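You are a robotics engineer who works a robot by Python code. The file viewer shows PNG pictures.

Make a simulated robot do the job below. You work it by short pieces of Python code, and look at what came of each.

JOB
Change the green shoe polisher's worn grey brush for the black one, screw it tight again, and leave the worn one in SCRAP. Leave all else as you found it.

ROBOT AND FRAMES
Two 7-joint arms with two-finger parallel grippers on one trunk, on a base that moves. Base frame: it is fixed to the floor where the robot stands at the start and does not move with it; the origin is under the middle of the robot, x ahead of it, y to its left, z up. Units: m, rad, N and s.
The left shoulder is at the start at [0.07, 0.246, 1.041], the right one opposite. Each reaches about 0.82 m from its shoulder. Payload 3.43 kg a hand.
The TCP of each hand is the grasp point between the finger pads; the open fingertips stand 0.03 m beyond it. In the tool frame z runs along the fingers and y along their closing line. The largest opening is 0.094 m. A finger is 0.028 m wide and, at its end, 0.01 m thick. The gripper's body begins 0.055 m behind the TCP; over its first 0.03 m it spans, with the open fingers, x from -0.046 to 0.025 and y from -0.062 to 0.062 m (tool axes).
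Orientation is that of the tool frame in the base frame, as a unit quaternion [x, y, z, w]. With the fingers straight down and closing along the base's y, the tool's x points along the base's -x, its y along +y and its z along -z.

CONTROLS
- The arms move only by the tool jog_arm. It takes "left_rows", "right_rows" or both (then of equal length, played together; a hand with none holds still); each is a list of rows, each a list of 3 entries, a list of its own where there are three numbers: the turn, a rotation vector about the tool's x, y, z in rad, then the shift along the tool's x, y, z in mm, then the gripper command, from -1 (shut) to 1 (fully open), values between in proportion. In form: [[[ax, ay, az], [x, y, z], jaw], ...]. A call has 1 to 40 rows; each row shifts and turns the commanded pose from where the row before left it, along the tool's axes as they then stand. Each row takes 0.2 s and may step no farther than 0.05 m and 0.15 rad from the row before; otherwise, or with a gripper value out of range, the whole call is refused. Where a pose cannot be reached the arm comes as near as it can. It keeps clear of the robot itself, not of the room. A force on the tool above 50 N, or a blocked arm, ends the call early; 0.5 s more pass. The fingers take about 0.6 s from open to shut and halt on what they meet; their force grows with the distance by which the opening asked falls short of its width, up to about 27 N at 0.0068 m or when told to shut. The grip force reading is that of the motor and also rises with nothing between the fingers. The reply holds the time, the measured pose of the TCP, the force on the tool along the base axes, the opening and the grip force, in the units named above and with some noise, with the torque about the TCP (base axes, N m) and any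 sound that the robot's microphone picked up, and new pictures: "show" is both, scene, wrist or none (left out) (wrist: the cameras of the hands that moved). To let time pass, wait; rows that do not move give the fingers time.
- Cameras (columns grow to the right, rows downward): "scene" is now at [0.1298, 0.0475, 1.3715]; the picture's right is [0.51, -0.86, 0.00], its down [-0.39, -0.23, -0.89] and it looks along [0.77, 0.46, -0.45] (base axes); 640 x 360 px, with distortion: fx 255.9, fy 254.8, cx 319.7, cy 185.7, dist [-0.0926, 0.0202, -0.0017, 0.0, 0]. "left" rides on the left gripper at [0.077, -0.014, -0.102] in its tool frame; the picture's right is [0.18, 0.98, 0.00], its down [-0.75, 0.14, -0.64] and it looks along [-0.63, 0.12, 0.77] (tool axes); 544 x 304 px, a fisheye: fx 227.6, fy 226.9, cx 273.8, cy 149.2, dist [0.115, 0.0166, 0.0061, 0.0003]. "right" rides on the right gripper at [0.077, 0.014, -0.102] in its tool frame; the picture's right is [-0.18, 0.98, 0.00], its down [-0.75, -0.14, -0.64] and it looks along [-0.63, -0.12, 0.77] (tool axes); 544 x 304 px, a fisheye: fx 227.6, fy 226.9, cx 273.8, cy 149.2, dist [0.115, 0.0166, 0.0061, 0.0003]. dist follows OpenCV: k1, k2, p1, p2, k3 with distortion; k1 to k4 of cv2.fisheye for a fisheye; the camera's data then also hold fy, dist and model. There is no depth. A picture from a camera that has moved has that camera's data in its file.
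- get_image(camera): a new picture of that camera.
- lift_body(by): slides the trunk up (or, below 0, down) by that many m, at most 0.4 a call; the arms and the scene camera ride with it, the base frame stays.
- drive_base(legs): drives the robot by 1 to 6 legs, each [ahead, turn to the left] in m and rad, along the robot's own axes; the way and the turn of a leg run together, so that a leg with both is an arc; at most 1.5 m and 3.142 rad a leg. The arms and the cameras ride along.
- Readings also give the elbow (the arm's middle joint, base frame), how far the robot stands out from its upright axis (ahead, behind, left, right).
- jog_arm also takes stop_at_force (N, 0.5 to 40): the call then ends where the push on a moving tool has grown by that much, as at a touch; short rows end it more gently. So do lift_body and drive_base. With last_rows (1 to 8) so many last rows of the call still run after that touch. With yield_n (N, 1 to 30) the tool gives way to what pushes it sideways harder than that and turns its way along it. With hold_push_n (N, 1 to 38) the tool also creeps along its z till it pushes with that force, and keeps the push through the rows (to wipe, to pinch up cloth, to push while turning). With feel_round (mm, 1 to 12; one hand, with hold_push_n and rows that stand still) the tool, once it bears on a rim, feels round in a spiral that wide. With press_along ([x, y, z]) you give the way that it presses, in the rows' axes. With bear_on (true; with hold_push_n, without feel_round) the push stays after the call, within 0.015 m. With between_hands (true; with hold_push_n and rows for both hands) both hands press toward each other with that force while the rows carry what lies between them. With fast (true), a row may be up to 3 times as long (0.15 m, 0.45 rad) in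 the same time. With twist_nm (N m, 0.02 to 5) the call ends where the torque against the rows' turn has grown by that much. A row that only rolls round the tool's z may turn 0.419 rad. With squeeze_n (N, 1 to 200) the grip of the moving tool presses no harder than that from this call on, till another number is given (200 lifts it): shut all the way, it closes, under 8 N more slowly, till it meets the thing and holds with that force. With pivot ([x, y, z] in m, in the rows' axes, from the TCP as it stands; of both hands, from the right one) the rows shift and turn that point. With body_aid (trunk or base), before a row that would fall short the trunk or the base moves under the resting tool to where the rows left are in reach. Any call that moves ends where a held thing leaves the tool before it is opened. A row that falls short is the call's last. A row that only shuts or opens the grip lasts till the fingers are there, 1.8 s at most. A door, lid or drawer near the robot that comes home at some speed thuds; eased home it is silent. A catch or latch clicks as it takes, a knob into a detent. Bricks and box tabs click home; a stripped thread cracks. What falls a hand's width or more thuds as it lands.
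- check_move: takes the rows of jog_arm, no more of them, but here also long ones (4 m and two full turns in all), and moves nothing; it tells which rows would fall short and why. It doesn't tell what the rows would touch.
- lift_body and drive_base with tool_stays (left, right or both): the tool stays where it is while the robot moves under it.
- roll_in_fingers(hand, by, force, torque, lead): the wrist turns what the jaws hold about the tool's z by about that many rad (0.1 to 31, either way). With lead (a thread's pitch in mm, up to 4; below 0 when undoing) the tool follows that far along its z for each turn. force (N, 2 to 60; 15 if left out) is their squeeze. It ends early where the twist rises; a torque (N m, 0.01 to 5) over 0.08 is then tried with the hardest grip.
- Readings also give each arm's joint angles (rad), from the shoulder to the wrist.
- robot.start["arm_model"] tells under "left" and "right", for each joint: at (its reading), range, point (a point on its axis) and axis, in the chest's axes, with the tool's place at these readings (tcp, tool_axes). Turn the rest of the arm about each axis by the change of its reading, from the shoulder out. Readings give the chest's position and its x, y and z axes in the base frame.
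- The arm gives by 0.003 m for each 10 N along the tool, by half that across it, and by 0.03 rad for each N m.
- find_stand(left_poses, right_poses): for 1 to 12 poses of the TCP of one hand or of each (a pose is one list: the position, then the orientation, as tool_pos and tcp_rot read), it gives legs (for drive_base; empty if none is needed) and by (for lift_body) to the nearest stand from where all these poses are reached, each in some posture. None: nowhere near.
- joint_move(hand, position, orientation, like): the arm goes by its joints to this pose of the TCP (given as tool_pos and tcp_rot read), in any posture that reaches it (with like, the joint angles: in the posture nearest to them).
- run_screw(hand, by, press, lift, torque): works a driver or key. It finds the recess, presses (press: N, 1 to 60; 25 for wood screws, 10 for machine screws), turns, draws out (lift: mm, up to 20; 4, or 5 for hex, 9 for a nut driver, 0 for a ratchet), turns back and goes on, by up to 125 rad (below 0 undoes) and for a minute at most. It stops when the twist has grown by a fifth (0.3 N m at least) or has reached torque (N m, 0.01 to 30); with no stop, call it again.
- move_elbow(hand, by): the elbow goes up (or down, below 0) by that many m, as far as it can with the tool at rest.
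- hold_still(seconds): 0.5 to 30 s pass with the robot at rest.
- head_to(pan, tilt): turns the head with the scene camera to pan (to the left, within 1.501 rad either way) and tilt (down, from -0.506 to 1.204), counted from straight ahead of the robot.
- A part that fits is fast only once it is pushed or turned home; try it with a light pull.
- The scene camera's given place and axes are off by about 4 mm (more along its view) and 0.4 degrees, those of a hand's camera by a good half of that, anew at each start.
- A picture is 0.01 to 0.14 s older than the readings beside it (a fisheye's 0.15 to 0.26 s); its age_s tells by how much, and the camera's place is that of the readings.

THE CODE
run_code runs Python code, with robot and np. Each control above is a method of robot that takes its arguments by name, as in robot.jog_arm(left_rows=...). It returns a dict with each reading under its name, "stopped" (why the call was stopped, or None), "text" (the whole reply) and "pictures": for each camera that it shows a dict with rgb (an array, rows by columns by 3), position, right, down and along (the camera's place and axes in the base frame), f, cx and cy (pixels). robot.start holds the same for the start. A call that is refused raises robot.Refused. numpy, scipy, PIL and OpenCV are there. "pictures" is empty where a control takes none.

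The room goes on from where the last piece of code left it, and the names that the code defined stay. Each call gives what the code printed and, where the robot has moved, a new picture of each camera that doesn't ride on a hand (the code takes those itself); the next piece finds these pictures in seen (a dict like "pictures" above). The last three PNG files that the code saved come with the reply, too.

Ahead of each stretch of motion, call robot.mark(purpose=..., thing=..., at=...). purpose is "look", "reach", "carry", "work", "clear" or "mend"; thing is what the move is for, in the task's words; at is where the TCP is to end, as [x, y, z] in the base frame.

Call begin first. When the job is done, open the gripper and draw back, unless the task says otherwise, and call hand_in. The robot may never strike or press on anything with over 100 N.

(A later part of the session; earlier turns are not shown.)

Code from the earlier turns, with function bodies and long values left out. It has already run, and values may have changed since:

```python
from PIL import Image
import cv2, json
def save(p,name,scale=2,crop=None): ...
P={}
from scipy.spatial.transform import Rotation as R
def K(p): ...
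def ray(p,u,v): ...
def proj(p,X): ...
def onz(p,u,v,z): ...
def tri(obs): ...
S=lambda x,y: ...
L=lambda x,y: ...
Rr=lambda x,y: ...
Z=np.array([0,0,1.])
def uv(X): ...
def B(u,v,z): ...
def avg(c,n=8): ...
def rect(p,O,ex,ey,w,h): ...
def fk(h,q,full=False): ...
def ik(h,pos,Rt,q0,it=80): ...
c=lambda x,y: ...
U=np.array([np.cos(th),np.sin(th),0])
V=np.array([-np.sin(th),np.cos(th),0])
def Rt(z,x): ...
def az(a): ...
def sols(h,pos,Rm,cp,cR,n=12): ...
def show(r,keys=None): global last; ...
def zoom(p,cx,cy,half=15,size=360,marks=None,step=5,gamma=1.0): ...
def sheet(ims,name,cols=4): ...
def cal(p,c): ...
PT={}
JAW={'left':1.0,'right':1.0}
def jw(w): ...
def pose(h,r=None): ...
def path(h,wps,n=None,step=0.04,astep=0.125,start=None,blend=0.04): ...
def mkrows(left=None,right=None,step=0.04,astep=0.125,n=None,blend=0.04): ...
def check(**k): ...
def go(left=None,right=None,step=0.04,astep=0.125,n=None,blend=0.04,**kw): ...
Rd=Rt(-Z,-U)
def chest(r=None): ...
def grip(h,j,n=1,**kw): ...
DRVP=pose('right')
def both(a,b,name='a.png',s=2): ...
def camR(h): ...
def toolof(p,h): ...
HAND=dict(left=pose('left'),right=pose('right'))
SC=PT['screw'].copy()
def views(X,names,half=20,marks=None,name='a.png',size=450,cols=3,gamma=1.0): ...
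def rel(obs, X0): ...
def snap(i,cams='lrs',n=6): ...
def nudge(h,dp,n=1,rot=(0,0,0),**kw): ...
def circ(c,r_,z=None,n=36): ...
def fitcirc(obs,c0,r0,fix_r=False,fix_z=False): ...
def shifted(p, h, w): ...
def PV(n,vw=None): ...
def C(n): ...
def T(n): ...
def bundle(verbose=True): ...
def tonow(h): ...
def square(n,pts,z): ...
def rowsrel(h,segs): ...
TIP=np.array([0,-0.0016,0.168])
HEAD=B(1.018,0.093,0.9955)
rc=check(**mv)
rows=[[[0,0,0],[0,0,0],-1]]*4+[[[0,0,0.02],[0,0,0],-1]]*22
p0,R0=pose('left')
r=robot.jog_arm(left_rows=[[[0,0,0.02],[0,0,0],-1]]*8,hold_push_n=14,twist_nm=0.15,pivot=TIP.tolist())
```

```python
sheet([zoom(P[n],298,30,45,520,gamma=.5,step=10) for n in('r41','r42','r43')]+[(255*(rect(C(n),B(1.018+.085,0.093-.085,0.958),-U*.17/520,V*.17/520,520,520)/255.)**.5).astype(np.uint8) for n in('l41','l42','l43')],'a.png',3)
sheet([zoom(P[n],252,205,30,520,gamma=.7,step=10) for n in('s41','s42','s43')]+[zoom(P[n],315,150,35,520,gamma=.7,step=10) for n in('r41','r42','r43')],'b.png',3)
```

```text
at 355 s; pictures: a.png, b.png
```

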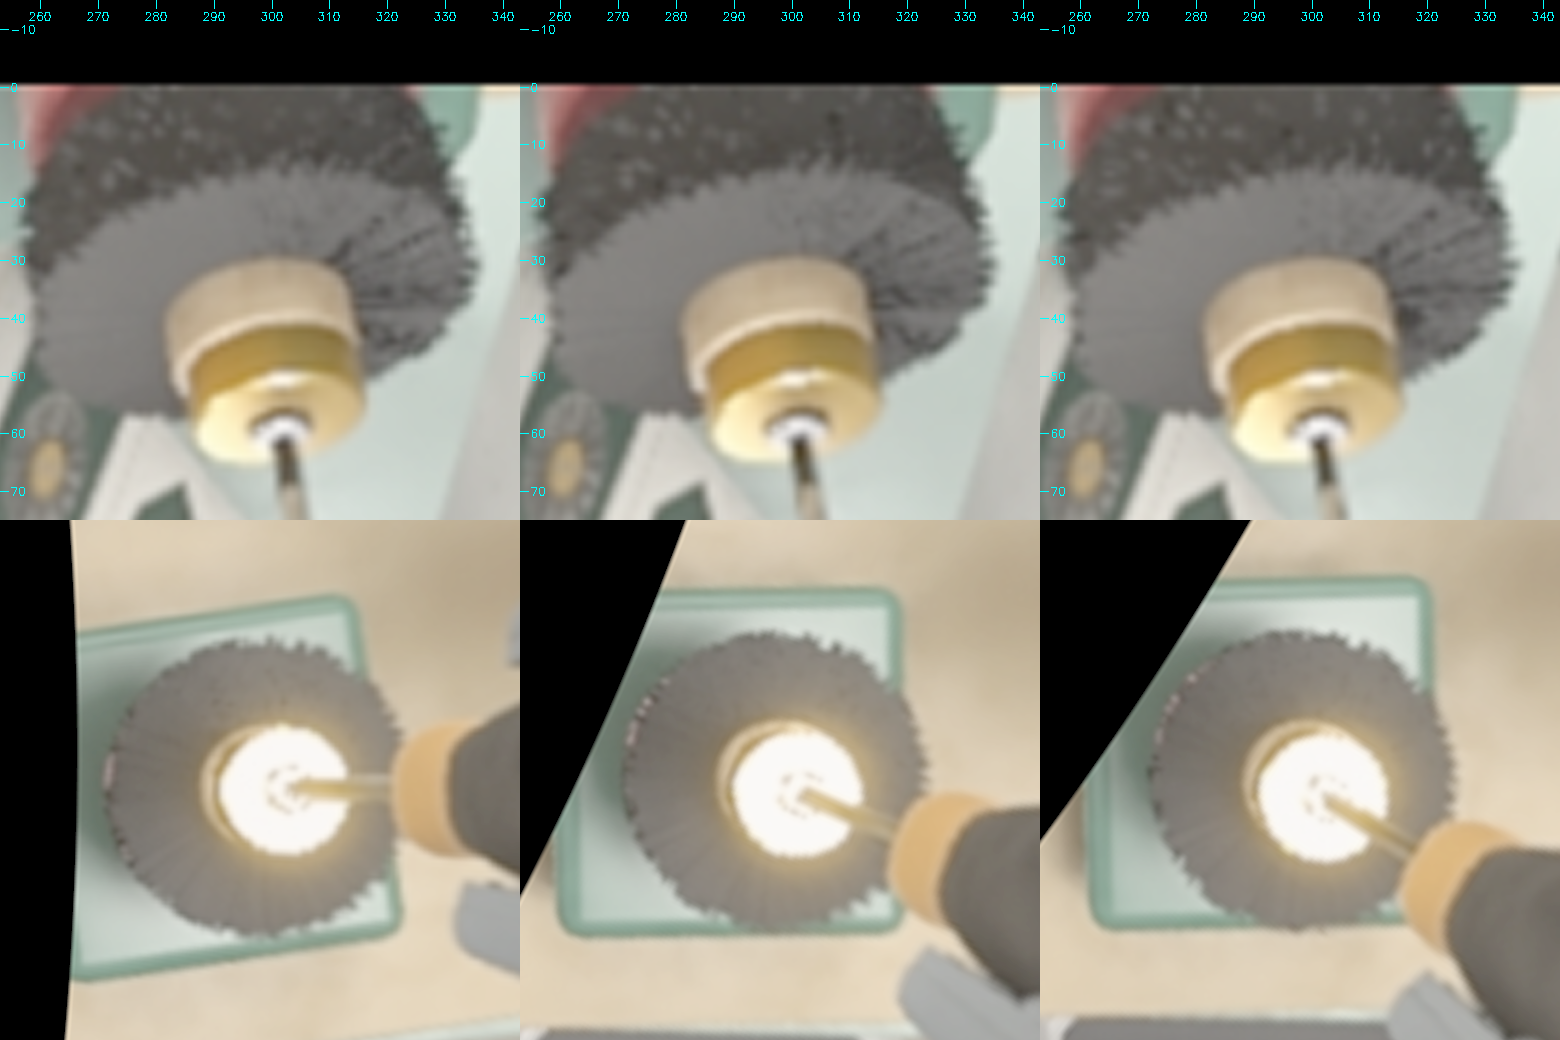

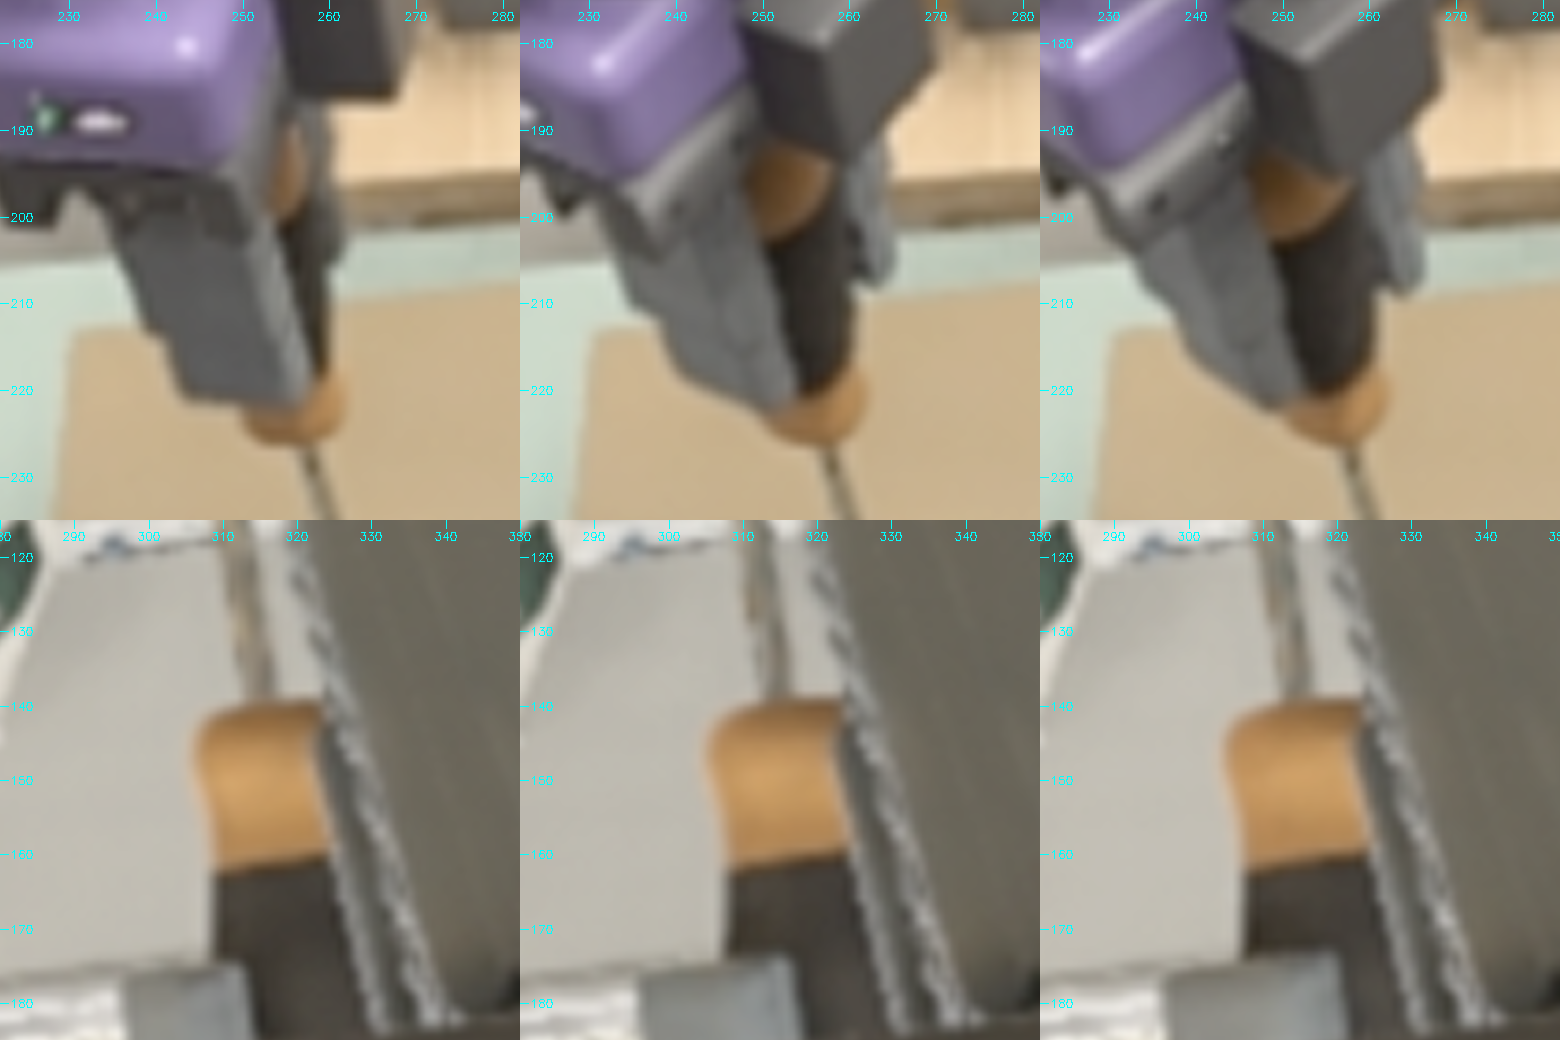

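```python
def unwrap(n,c_,rad=0.046,z0=0.930,z1=0.956,a0=120,a1=250):
    aa=np.radians(np.arange(a0,a1,0.25));zz=np.linspace(z1,z0,100)
    X=np.array([[c_[:2].tolist()+[0]]])+rad*(np.cos(aa)[None,:,None]*U+np.sin(aa)[None,:,None]*V)+zz[:,None,None]*Z
    m=proj(C(n),X.reshape(-1,3)).astype(np.float32).reshape(len(zz),len(aa),2)
    return cv2.remap(P[n]['rgb'],m[...,0],m[...,1],cv2.INTER_CUBIC)
def hp(im):
    g=im.mean(2).astype(np.float32);g=g-cv2.GaussianBlur(g,(0,0),12);g=g-g.mean(1,keepdims=True);return g/g.std()
ims=[]
for a_,b_ in [('r12','r13'),('r13','r14'),('r14','r16'),('r39','r40'),('r40','r41'),('r41','r42'),('r42','r43')]:
    A_,B_=hp(unwrap(a_,HEAD)),hp(unwrap(b_,HEAD))
    res=cv2.matchTemplate(B_,A_[12:-12,170:350],cv2.TM_CCOEFF_NORMED);_,mx,_,loc=cv2.minMaxLoc(res)
    print(a_,b_,'turn deg',(loc[0]-170)*.25,'dz',loc[1]-12,'corr',round(mx,2))
    ims.append(np.hstack([A_,B_]))
Image.fromarray(np.clip(128+40*np.vstack(ims),0,255).astype(np.uint8)).save('a.png')
Image.fromarray(rect(C('s4'),B(1.10,0.175,0.89),-U*.0002,-Z*.0002,850,500)).save('b.png')
```

```text
r12 r13 turn deg 0.5 dz 5 corr 0.87
r13 r14 turn deg 0.0 dz 1 corr 0.96
r14 r16 turn deg -0.25 dz -2 corr 0.93
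r39 r40 turn deg 0.0 dz 1 corr 0.92
r40 r41 turn deg 0.5 dz 1 corr 0.73
r41 r42 turn deg 1.5 dz 5 corr 0.72
r42 r43 turn deg -1.0 dz -2 corr 0.74
at 355 s; pictures: a.png, b.png
```

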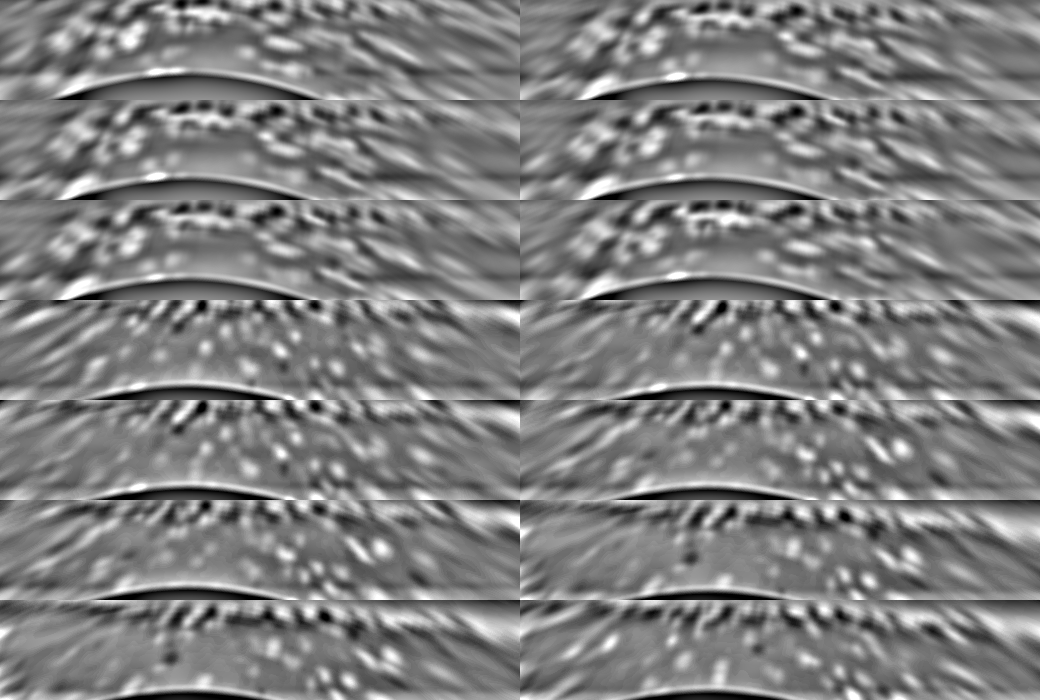

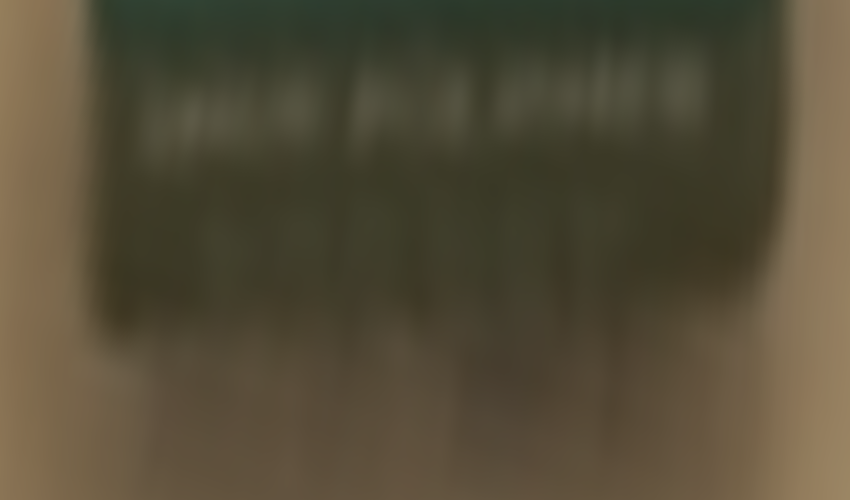

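```python
sheet([zoom(P[n],275,148,36,500,gamma=.6,step=10) for n in('l10','l39','l40','l41','l42','l43')],'a.png',3)
```

```text
at 355 s; pictures: a.png
```

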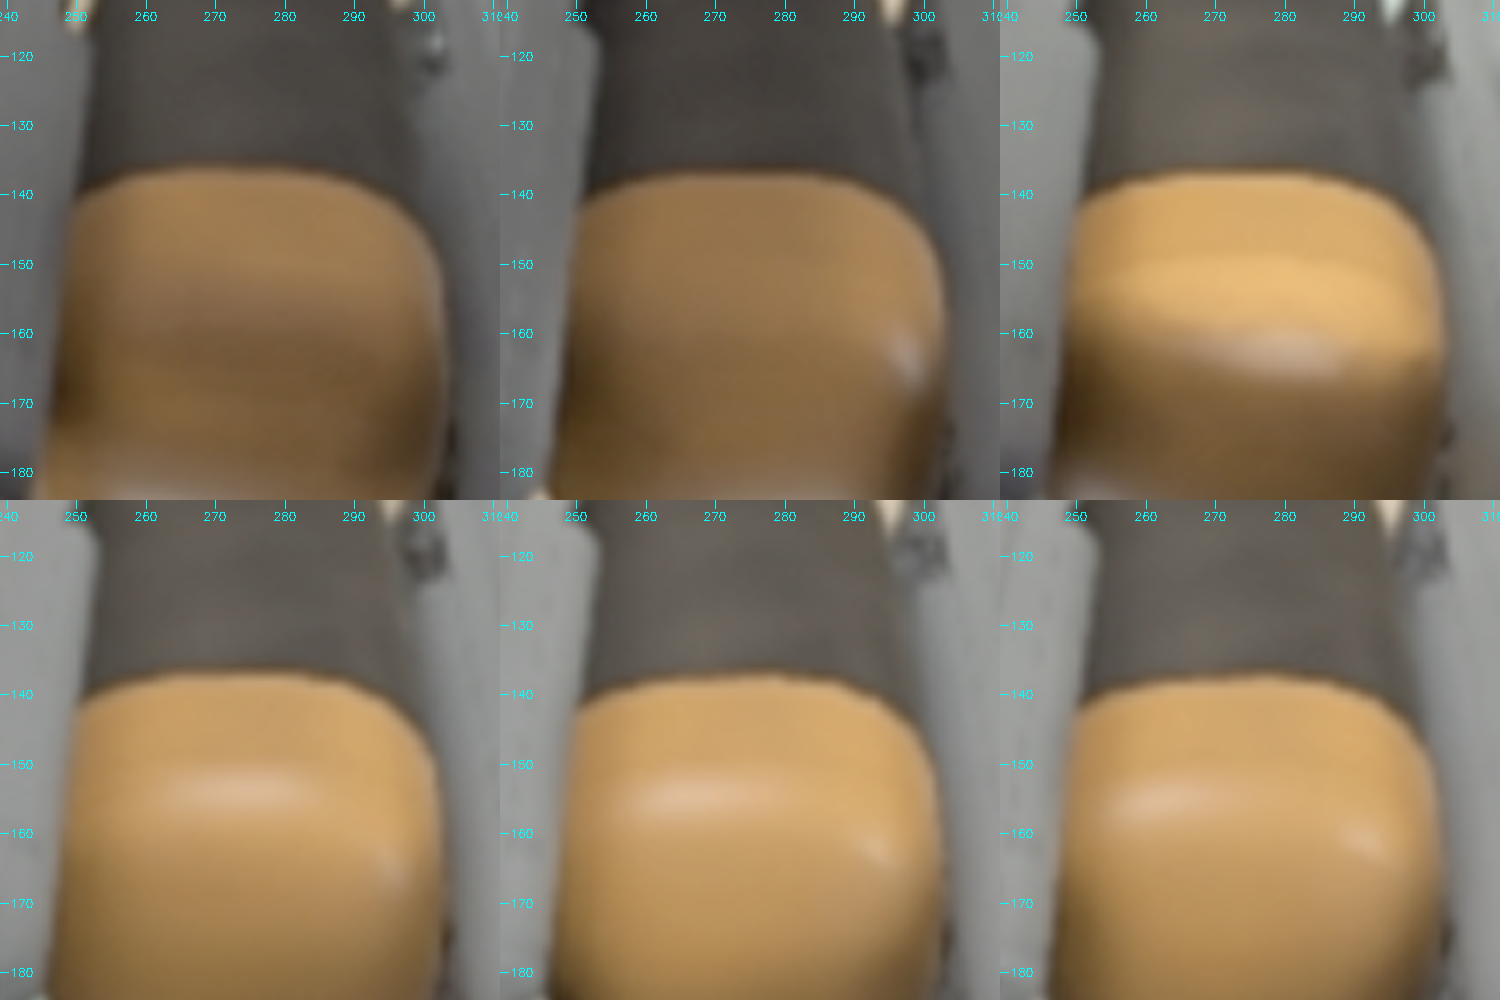

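```python
print(rc.keys())
Ts=[]
for i in range(4):
    r=robot.hold_still(seconds=0.5);Ts.append(r['left_wrist_torque']+r['left_ft_force'])
print(np.array(Ts));print(r['text']);last=r
```

```text
dict_keys(['stopped', 'text', 'every row is in reach', 'pictures'])
[[ 0.06  0.02  0.34 -0.2   0.1  14.3 ]
 [ 0.05  0.04  0.31 -0.2   0.5  13.8 ]
 [ 0.07 -0.02  0.27  0.3  -0.8  14.  ]
 [ 0.06  0.    0.27  0.2   0.8  13.8 ]]
t: 357.5
left_tool_pos: [0.8788, 0.52, 1.1547]
left_tcp_rot: [0.987, -0.162, 0.005, 0.004]
left_ft_force: [0.2, 0.8, 13.8]
left_mean force: [-0.09, 0.56, 13.43]
left_wrist_torque: [0.06, 0.0, 0.27]
left_gripper_width: 0.0301
left_grip_force: 24.0
left_joint angles: [2.663, 0.194, 0.677, 1.792, -0.131, -1.314, -1.189]
left_elbow: [0.9695, 0.8196, 1.4683]
right_tool_pos: [0.7682, 0.4287, 1.0995]
right_tcp_rot: [-0.202, 0.902, 0.084, 0.372]
right_ft_force: [0.2, 0.7, 1.2]
right_mean force: [-0.27, -0.11, -0.03]
right_wrist_torque: [0.02, 0.01, 0.0]
right_gripper_width: 0.0596
right_grip_force: 0.1
right_joint angles: [1.909, 0.892, 1.21, 1.888, -0.562, -0.958, -0.621]
right_elbow: [0.325, 0.4531, 1.2797]
trunk travel left (down, up): [-0.802, 0.038]
robot x, y, heading: [0.6154, 0.8901, -1.109]
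stands out: [0.541, 0.272, 0.351, 0.529]
chest position: [0.6145, 0.8937, 1.2219]
chest axes: [[0.4437, -0.8962, 0.0013], [0.8962, 0.4437, 0.0003], [-0.0008, 0.001, 1.0]]
head pan, tilt: [-0.148, 0.801]
at 358 s; pictures: scene
```

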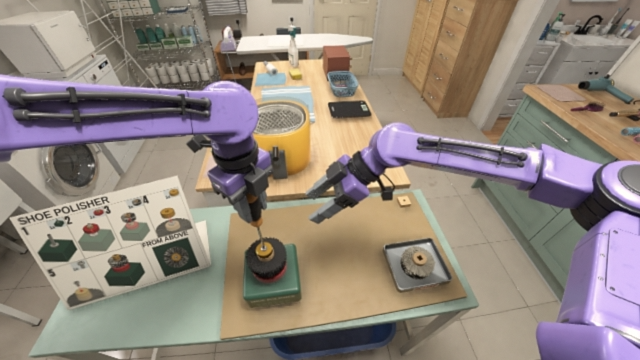

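```python
p0,R0=pose('left')
robot.mark(purpose='clear',thing="the polisher's screw",at=(p0+Z*0.03).tolist())
r=robot.jog_arm(left_rows=[[[0,0,-0.04],[0,0,-3],-1],[[0,0,0],[0,0,-5],-1],[[0,0,0],[0,0,-12],-1],[[0,0,0],[0,0,-12],-1]]);show(r)
snap(44)
def top(n,c_,half=0.012,size=400): return rect(C(n),c_+U*half-V*half,-U*2*half/size,V*2*half/size,size,size)
sheet([zoom(P['r10'],303,55,22,400),zoom(P['r44'],301,56,22,400),zoom(P['s44'],264,252,22,400),top('l9',PT['screw']),top('l44',PT['screw']),top('l10',PT['screw'])],'a.png',3)
```

```text
t 358.9 stopped: None
left uvz [1.0167 0.0952 1.183 ] x [ 0.74  -0.672  0.014] z [ 0.009 -0.011 -1.   ] w 0.0298 g 24.1 F [ 0.3 -0.  -0.7] T [-0.01  0.   -0.02] q [2.705, 0.19, 0.688, 1.754, -0.065, -1.4, -1.148] elb [1.23 0.34 1.47]
right uvz [0.8782 0.0591 1.1   ] x [-0.708 -0.    -0.706] z [ 0.706  0.001 -0.708] w 0.0596 g 0.1 F [0.3 0.5 0.1] T [-0.02  0.01  0.  ] q [1.911, 0.892, 1.211, 1.888, -0.56, -0.96, -0.621] elb [0.49 0.27 1.28]
base [0.9358 0.5434] -88.7 chest z 1.2225
  | left joints allow a turn about the tool's z of: [3.142, -4.712]
at 359 s; pictures: scene, a.png
```

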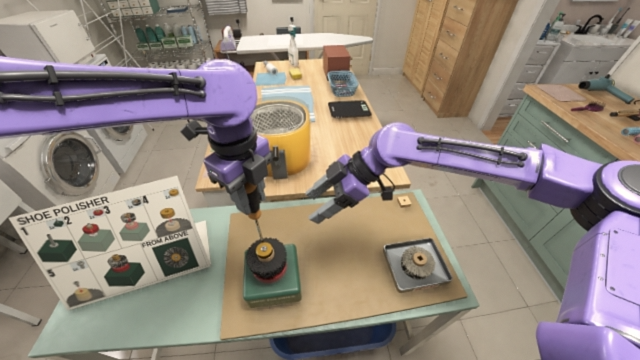

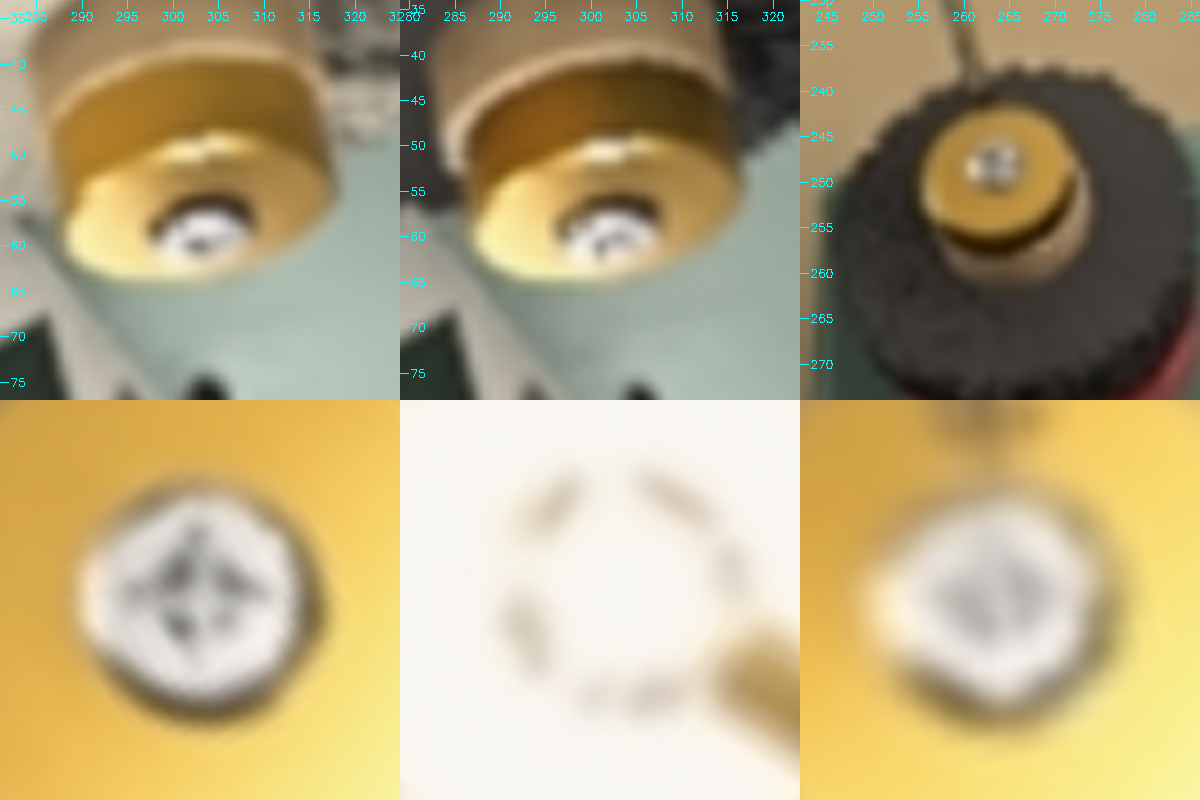

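```python
pR,RR=pose('right')
relp=HAND['right'][1].T@(HAND['left'][0]-HAND['right'][0]);relR=HAND['right'][1].T@HAND['left'][1];print(relp,relR)
G=pR+RR@[relp[0],0,0.0185];RG=Rt(RR@[1,0,0.03],RR[:,1])
robot.mark(purpose='carry',thing='screwdriver',at=G.tolist())
Rm1=Rt(B(-0.22,0,-1),az(55))
mv=dict(left=[(B(1.0,0.068,1.195),Rm1),(G-RG[:,2]*0.04,RG),(G,RG)])
rc=check(**mv)
if 'every row' in rc['text']:
    r=go(**mv,step=0.02,blend=0.03)
    snap(45)
    both('l45','r45','b.png');sheet([top('l9',PT['screw']),top('l45',PT['screw']),zoom(P['s45'],305,195,45,400,step=10)],'a.png',3)
```

```text
[-0.0522  0.0005  0.0196] [[ 0.0032 -0.0305  0.9995]
 [ 1.     -0.001  -0.0032]
 [ 0.0011  0.9995  0.0305]]
24 rows
every row is in reach
t 364.3 stopped: None
left uvz [0.9291 0.0584 1.122 ] x [0.001 1.    0.001] z [-0.688  0.002 -0.726] w 0.0298 g 24.6 F [ 0.3 -0.  -0.5] T [-0.   -0.05  0.01] q [2.539, 0.115, 0.464, 1.773, 0.815, -0.829, 0.063] elb [1.21 0.3  1.44]
right uvz [0.8781 0.059  1.0998] x [-0.708 -0.    -0.706] z [ 0.706  0.001 -0.708] w 0.0596 g 0.1 F [-0.3  0.5 -1.5] T [ 0.   -0.01  0.02] q [1.911, 0.892, 1.21, 1.888, -0.562, -0.96, -0.621] elb [0.49 0.27 1.28]
base [0.9358 0.5434] -88.7 chest z 1.2224
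  | left joints allow a turn about the tool's z of: [4.538, -3.142]
left err mm [ 0.9 -0.7 -1.7] deg 0.18
at 364 s; pictures: scene, b.png, a.png
```

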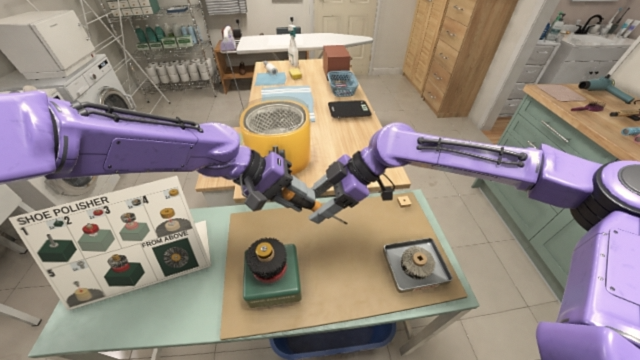

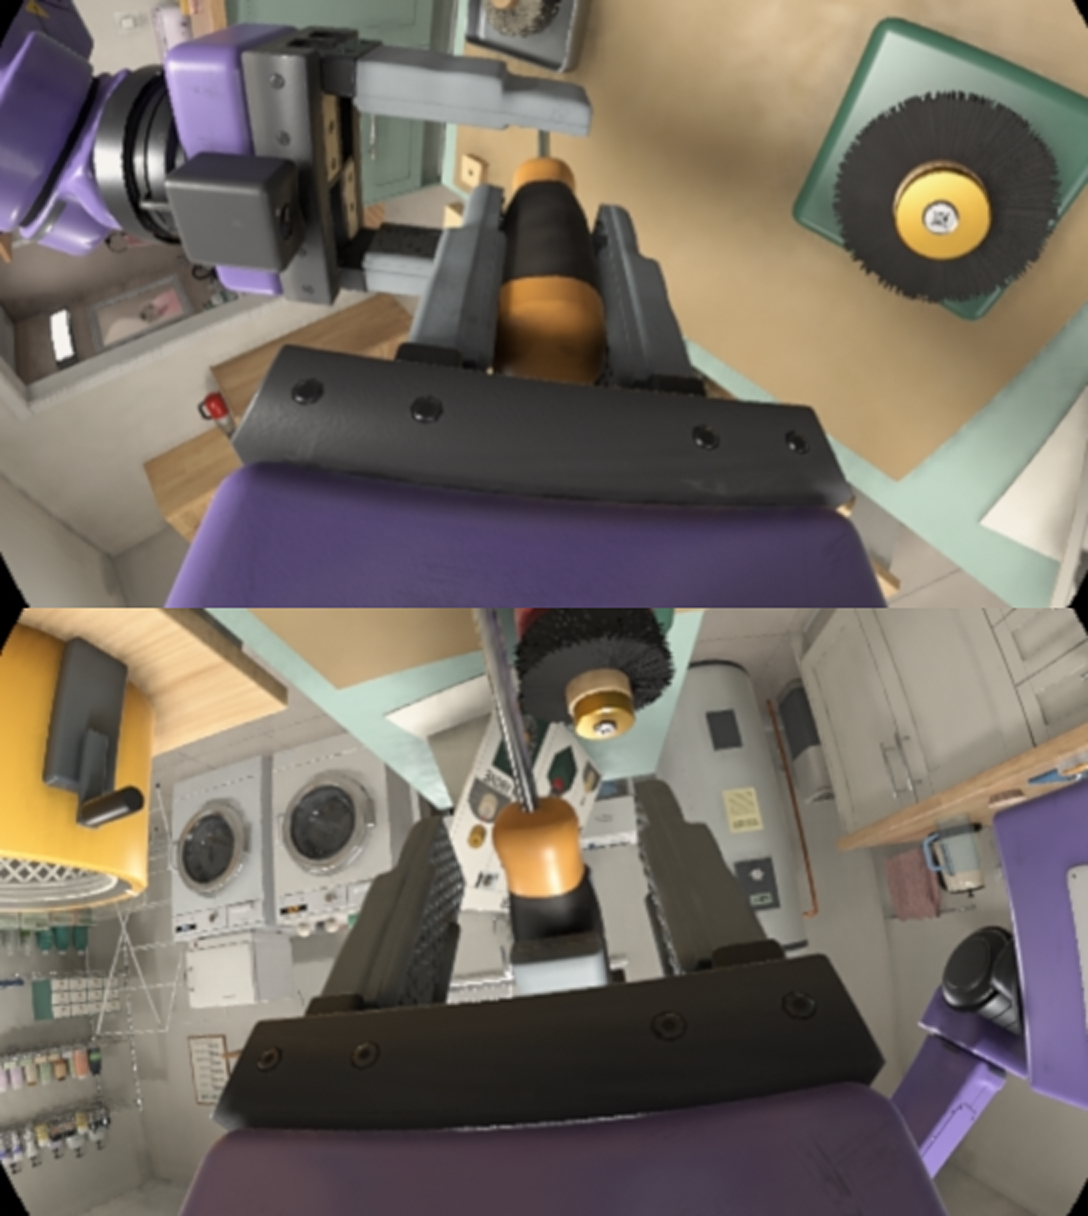

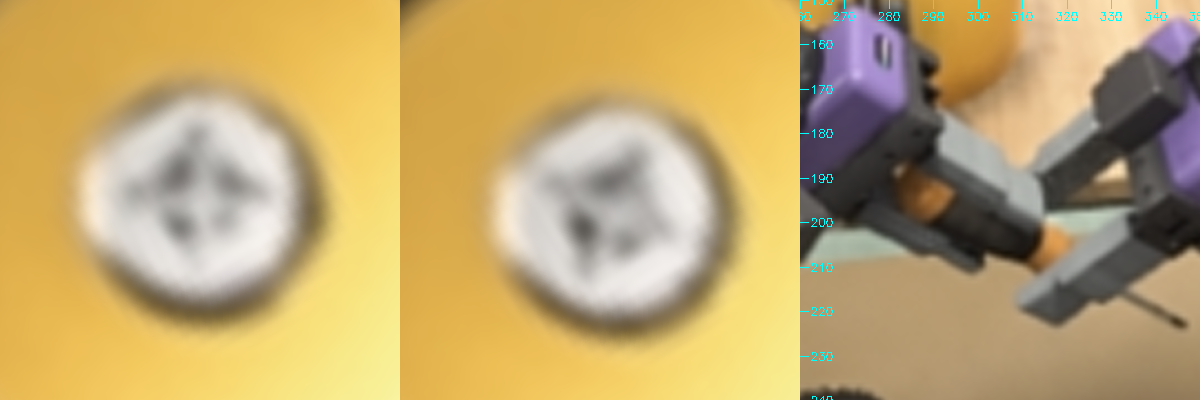

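```python
robot.mark(purpose='reach',thing='screwdriver',at=pose('right')[0].tolist())
r=robot.jog_arm(right_rows=[[[0,0,0],[-1.5,-0.8,0],jw(.042)],[[0,0,0],[0,0,0],-1],[[0,0,0],[0,0,0],-1]]);JAW['right']=-1;show(r)
if r['right_grip_force']>20 and 0.022<r['right_gripper_width']<0.033:
    pl_,Rl_=pose('left')
    LEND=B(1.20,0.14,1.25)
    robot.mark(purpose='clear',thing='screwdriver',at=LEND.tolist())
    r=grip('left',jw(.055))
    r=go(left=[(pl_-Rl_[:,2]*0.10,Rl_),(LEND,Rt(-Z,V),1.0)],step=0.03,blend=0.05)
snap(46)
save(P['r46'],'a.png',1.5);save(P['s46'],'b.png',5,(230,110,430,270))
```

```text
t 365.2 stopped: None
left uvz [0.9296 0.0588 1.1218] x [0.003 1.    0.002] z [-0.686  0.003 -0.727] w 0.0298 g 23.9 F [ 1.2 -0.3 -0.2] T [-0.01 -0.03  0.  ] q [2.539, 0.117, 0.464, 1.773, 0.813, -0.833, 0.065] elb [1.21 0.29 1.45]
right uvz [0.8786 0.059  1.1011] x [-0.708 -0.    -0.706] z [ 0.706  0.001 -0.708] w 0.0273 g 27.4 F [-1.6 -0.1  0.7] T [-0.02  0.01  0.03] q [1.911, 0.888, 1.211, 1.885, -0.559, -0.962, -0.62] elb [0.49 0.27 1.28]
base [0.9358 0.5434] -88.7 chest z 1.2224
  | right joints allow a turn about the tool's z of: [4.712, -2.618]
t 365.8 stopped: None
left uvz [0.9293 0.059  1.1208] x [0.003 1.    0.002] z [-0.686  0.003 -0.727] w 0.0549 g 0.2 F [ 0.   0.3 -0.2] T [-0.02 -0.02  0.01] q [2.539, 0.113, 0.466, 1.77, 0.815, -0.833, 0.066] elb [1.21 0.3  1.45]
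right uvz [0.879  0.059  1.1013] x [-0.708  0.002 -0.707] z [ 0.707  0.001 -0.708] w 0.0273 g 26.7 F [ 0.5 -0.3  0.2] T [0.04 0.   0.02] q [1.913, 0.887, 1.211, 1.885, -0.559, -0.96, -0.62] elb [0.49 0.27 1.28]
base [0.9358 0.5434] -88.7 chest z 1.2224
  | left joints allow a turn about the tool's z of: [4.538, -3.142]
t 369.0 stopped: None
left uvz [1.1994 0.141  1.2526] x [-0.005  1.    -0.001] z [-0.002 -0.001 -1.   ] w 0.0922 g 0.0 F [-0.3 -0.5 -0.2] T [ 0.01  0.02 -0.01] q [2.962, 0.799, 0.581, 1.936, -0.161, -1.876, 1.243] elb [1.38 0.42 1.43]
right uvz [0.8788 0.0591 1.1012] x [-0.708  0.002 -0.707] z [ 0.707  0.001 -0.708] w 0.0273 g 26.9 F [-0.4  0.6 -0.2] T [-0.02 -0.   -0.03] q [1.911, 0.887, 1.211, 1.885, -0.559, -0.96, -0.62] elb [0.49 0.27 1.28]
base [0.9358 0.5434] -88.7 chest z 1.2226
  | left joints allow a turn about the tool's z of: [5.236, -1.745]
left err mm [-0.6  1.   2.6] deg 0.3
at 369 s; pictures: scene, a.png, b.png
```

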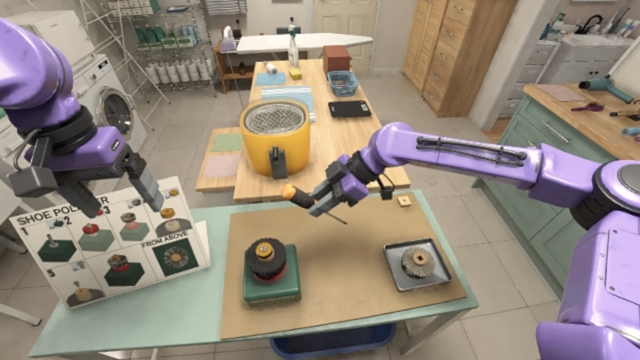

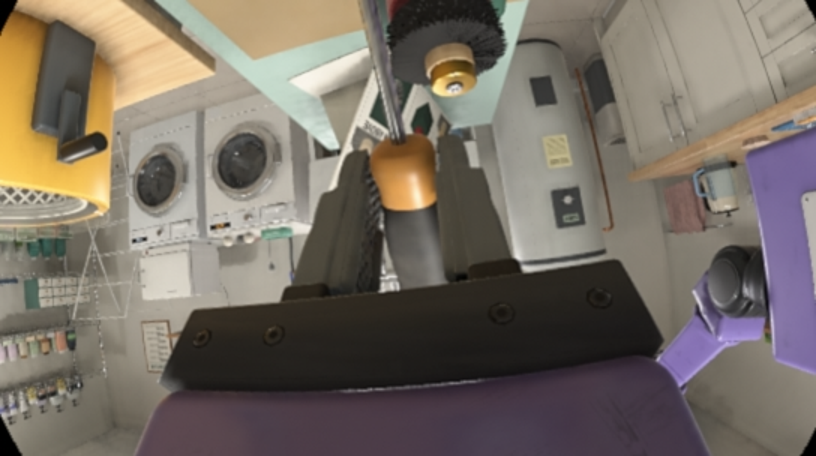

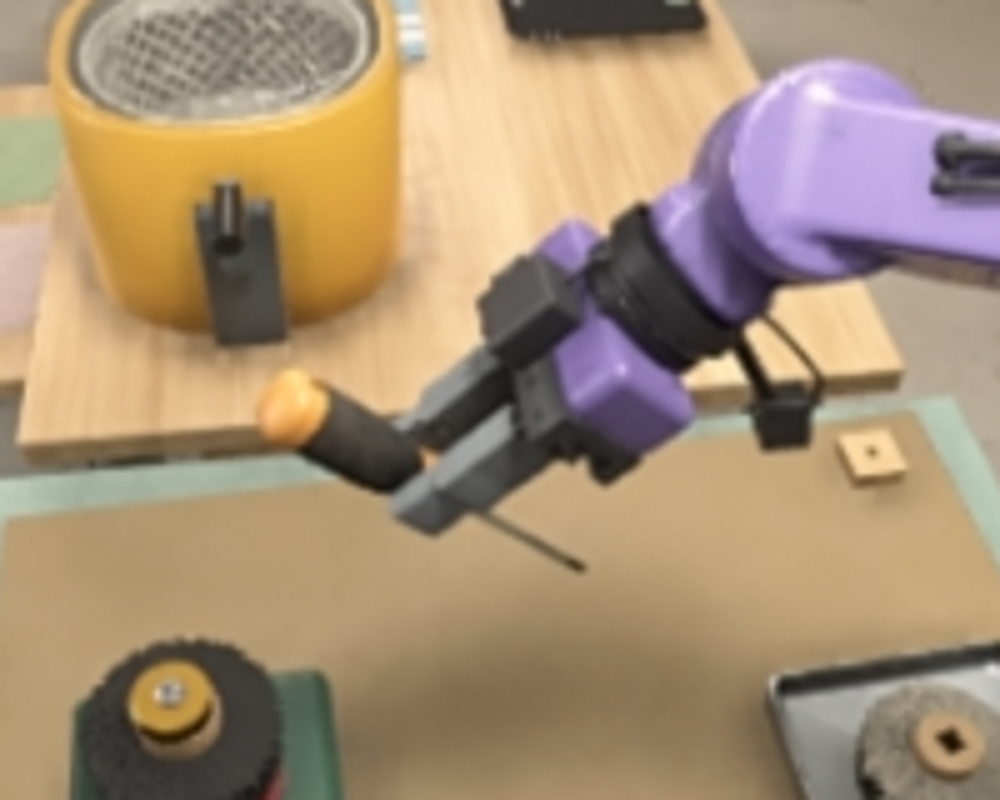

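```python
robot.mark(purpose='carry',thing='screwdriver',at=DRVP[0].tolist())
r=go(right=[(B(0.755,-0.01,0.93),Rd),(DRVP[0]+Z*0.014,Rd)],step=0.032,blend=0.08)
r=nudge('right',-Z*0.026,10,stop_at_force=3)
snap(47,'r')
save(P['r47'],'a.png',1.5)
```

```text
t 371.9 stopped: None
left uvz [1.1996 0.1406 1.2523] x [-0.004  1.    -0.001] z [-0.002 -0.001 -1.   ] w 0.0922 g 0.0 F [-0.8 -0.4 -0.2] T [-0.03 -0.01  0.  ] q [2.96, 0.798, 0.581, 1.934, -0.162, -1.876, 1.243] elb [1.38 0.42 1.43]
right uvz [ 0.7487 -0.0149  0.8421] x [-1.    -0.002  0.002] z [-0.002 -0.002 -1.   ] w 0.0273 g 27.1 F [-0.2 -0.4 -0.1] T [ 0.03  0.01 -0.02] q [1.672, 0.48, 0.827, 1.353, -0.993, -1.079, -0.52] elb [0.58 0.2  1.23]
base [0.9358 0.5434] -88.7 chest z 1.2226
  | right joints allow a turn about the tool's z of: [4.538, -2.618]
right err mm [ 1.3 -1.5 -1.5] deg 0.19
t 373.9 stopped: stopped in row 8 (right hand): the force on the tool changed by as much as was asked; the commanded pose now lies on the row's line, as far along as the tool got
left uvz [1.1997 0.1408 1.2523] x [-0.004  1.    -0.001] z [-0.002 -0.001 -1.   ] w 0.0922 g 0.1 F [ 0.2 -0.5 -0.4] T [-0.01  0.   -0.03] q [2.96, 0.798, 0.581, 1.934, -0.162, -1.876, 1.243] elb [1.38 0.42 1.43]
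right uvz [ 0.7497 -0.0143  0.8284] x [-1.    -0.004 -0.   ] z [ 0.  0. -1.] w 0.0273 g 26.9 F [-0.5  0.   0.1] T [ 0.02 -0.03 -0.01] q [1.641, 0.464, 0.819, 1.323, -1.0, -1.049, -0.539] elb [0.59 0.2  1.22]
base [0.9358 0.5434] -88.7 chest z 1.2226
  | right joints allow a turn about the tool's z of: [4.712, -2.618]
  | stopped in row 8 (right hand): the force on the tool changed by as much as was asked; the commanded pose now lies on the row's line, as far along as the tool got
at 374 s; pictures: scene, a.png
```

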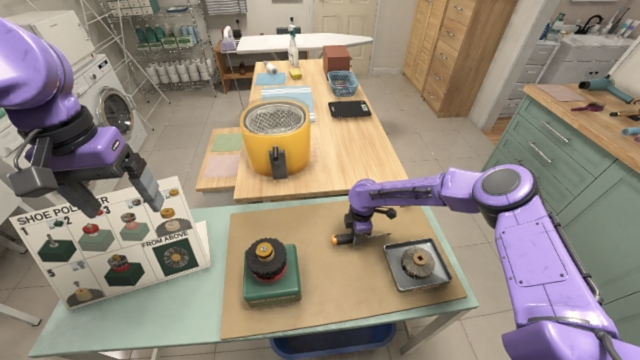

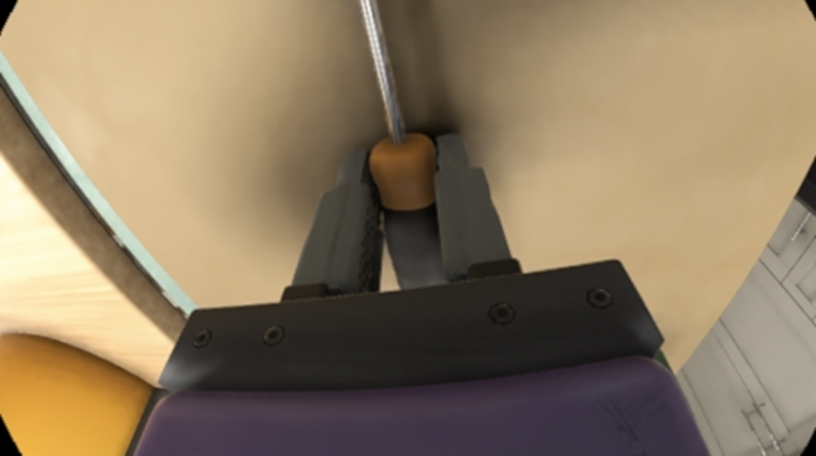

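```python
REND=B(0.70,0.06,1.15)
robot.mark(purpose='clear',thing='screwdriver',at=REND.tolist())
r=grip('right',jw(.055))
r=go(right=[(pose('right')[0]+Z*0.09,Rd,jw(.07)),(REND,Rd,1.0)],step=0.035,blend=0.08)
snap(48)
Image.fromarray(cv2.resize(np.vstack([P['s4']['rgb'][190:325,160:480],P['s48']['rgb'][190:325,160:480]]),None,fx=4,fy=4,interpolation=cv2.INTER_CUBIC)).save('a.png')
both('l48','r48','b.png',1.5)
```

```text
t 374.6 stopped: None
left uvz [1.1997 0.1408 1.2524] x [-0.004  1.    -0.001] z [-0.002 -0.001 -1.   ] w 0.0922 g 0.1 F [ 0.6 -0.1  0.3] T [ 0.    0.   -0.02] q [2.96, 0.798, 0.581, 1.934, -0.162, -1.876, 1.243] elb [1.38 0.42 1.43]
right uvz [ 0.7487 -0.0124  0.8283] x [-1.    -0.004 -0.   ] z [ 0.  0. -1.] w 0.0545 g 0.0 F [-0.9  0.3  0.4] T [-0.02 -0.01  0.03] q [1.641, 0.464, 0.817, 1.328, -1.004, -1.047, -0.536] elb [0.59 0.2  1.22]
base [0.9358 0.5434] -88.7 chest z 1.2226
  | right joints allow a turn about the tool's z of: [4.712, -2.618]
t 377.5 stopped: None
left uvz [1.1995 0.1409 1.2524] x [-0.004  1.    -0.001] z [-0.002 -0.001 -1.   ] w 0.0922 g 0.0 F [ 0.6  0.1 -1.2] T [ 0.    0.01 -0.02] q [2.96, 0.798, 0.581, 1.932, -0.161, -1.878, 1.243] elb [1.38 0.42 1.43]
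right uvz [0.6997 0.0594 1.1491] x [-1.     0.    -0.002] z [ 0.002  0.002 -1.   ] w 0.0936 g 0.1 F [-0.4 -0.7  0.6] T [ 0.01  0.02 -0.03] q [2.477, 0.838, 0.798, 1.829, -0.511, -1.703, -0.311] elb [0.49 0.32 1.37]
base [0.9358 0.5434] -88.7 chest z 1.2221
  | right joints allow a turn about the tool's z of: [4.363, -3.491]
right err mm [-0.3 -0.6 -0.9] deg 0.16
at 377 s; pictures: scene, a.png, b.png
```

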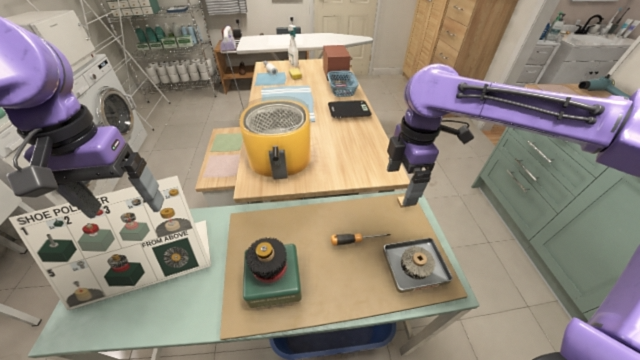

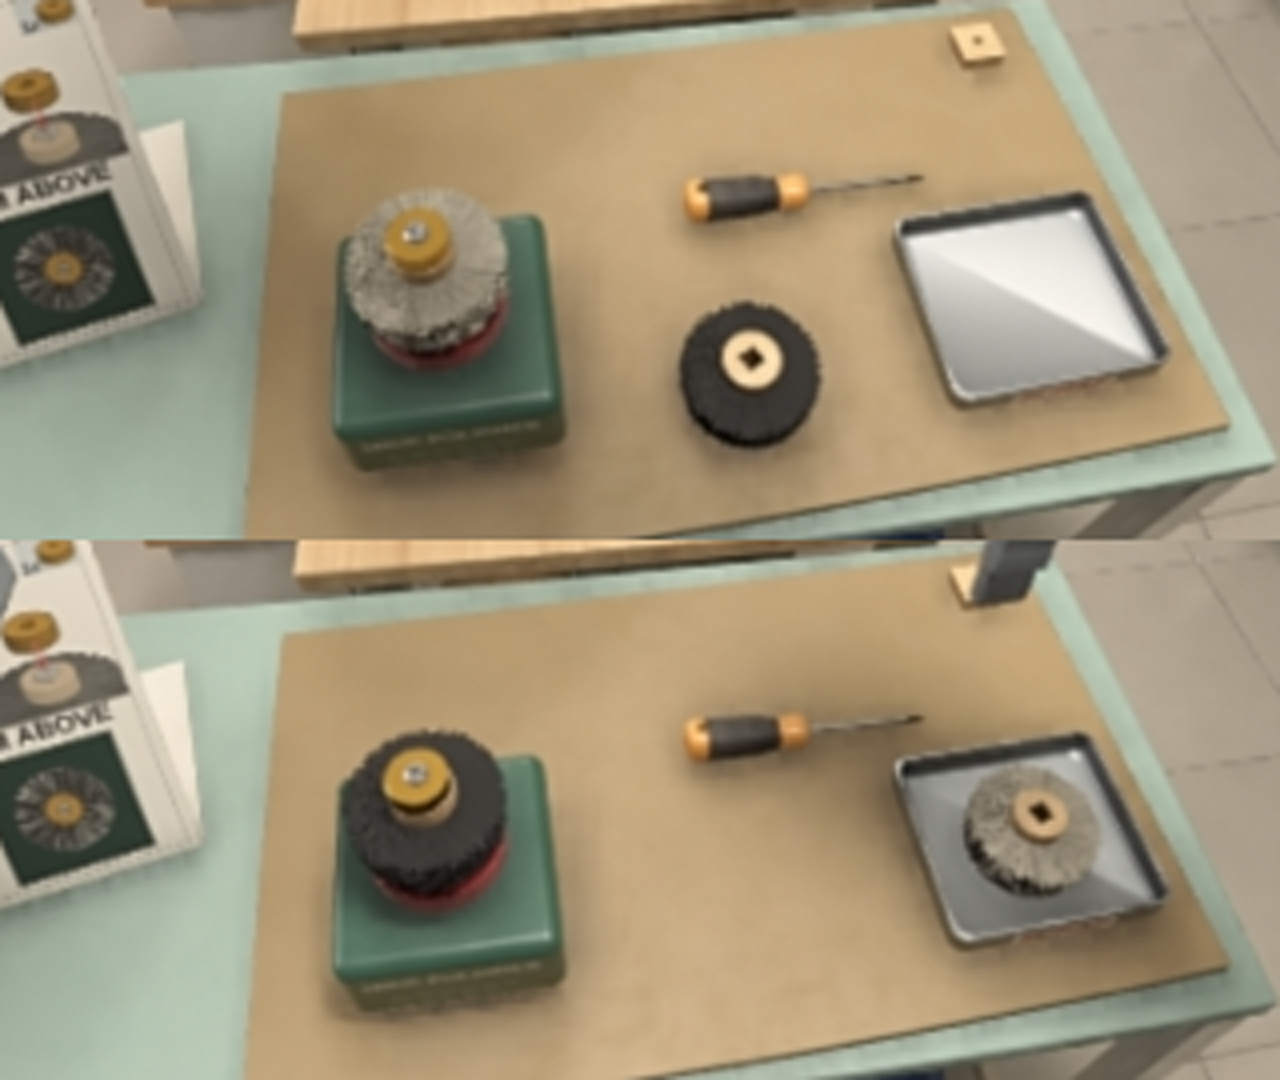

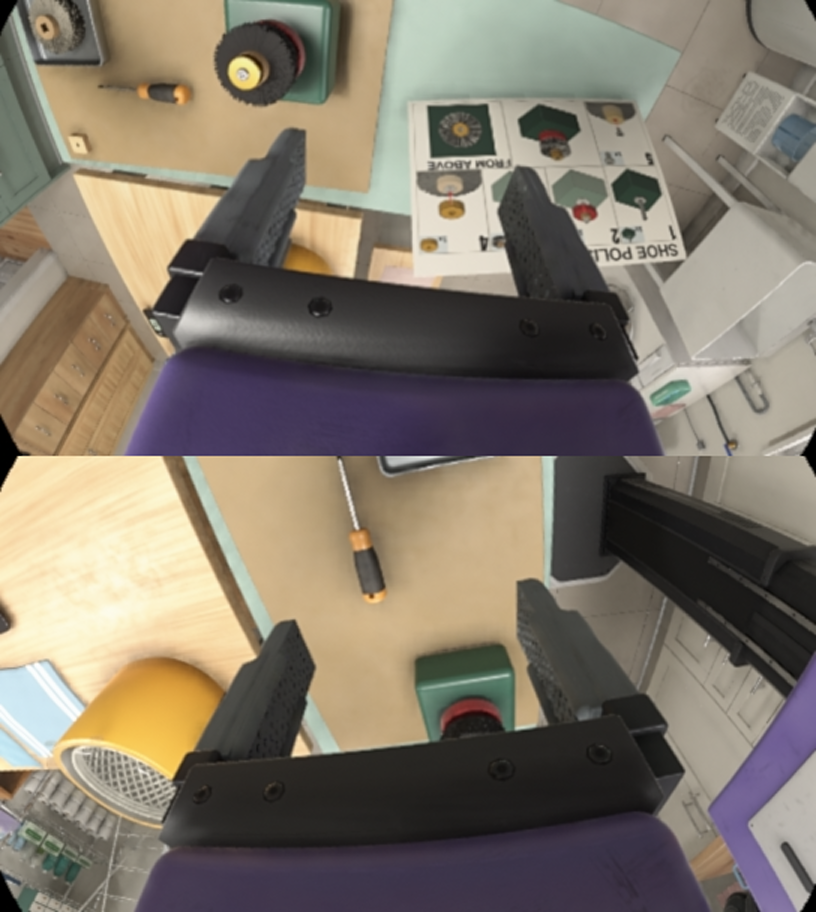

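Request:
hand_in()

```text
Handed in.
```

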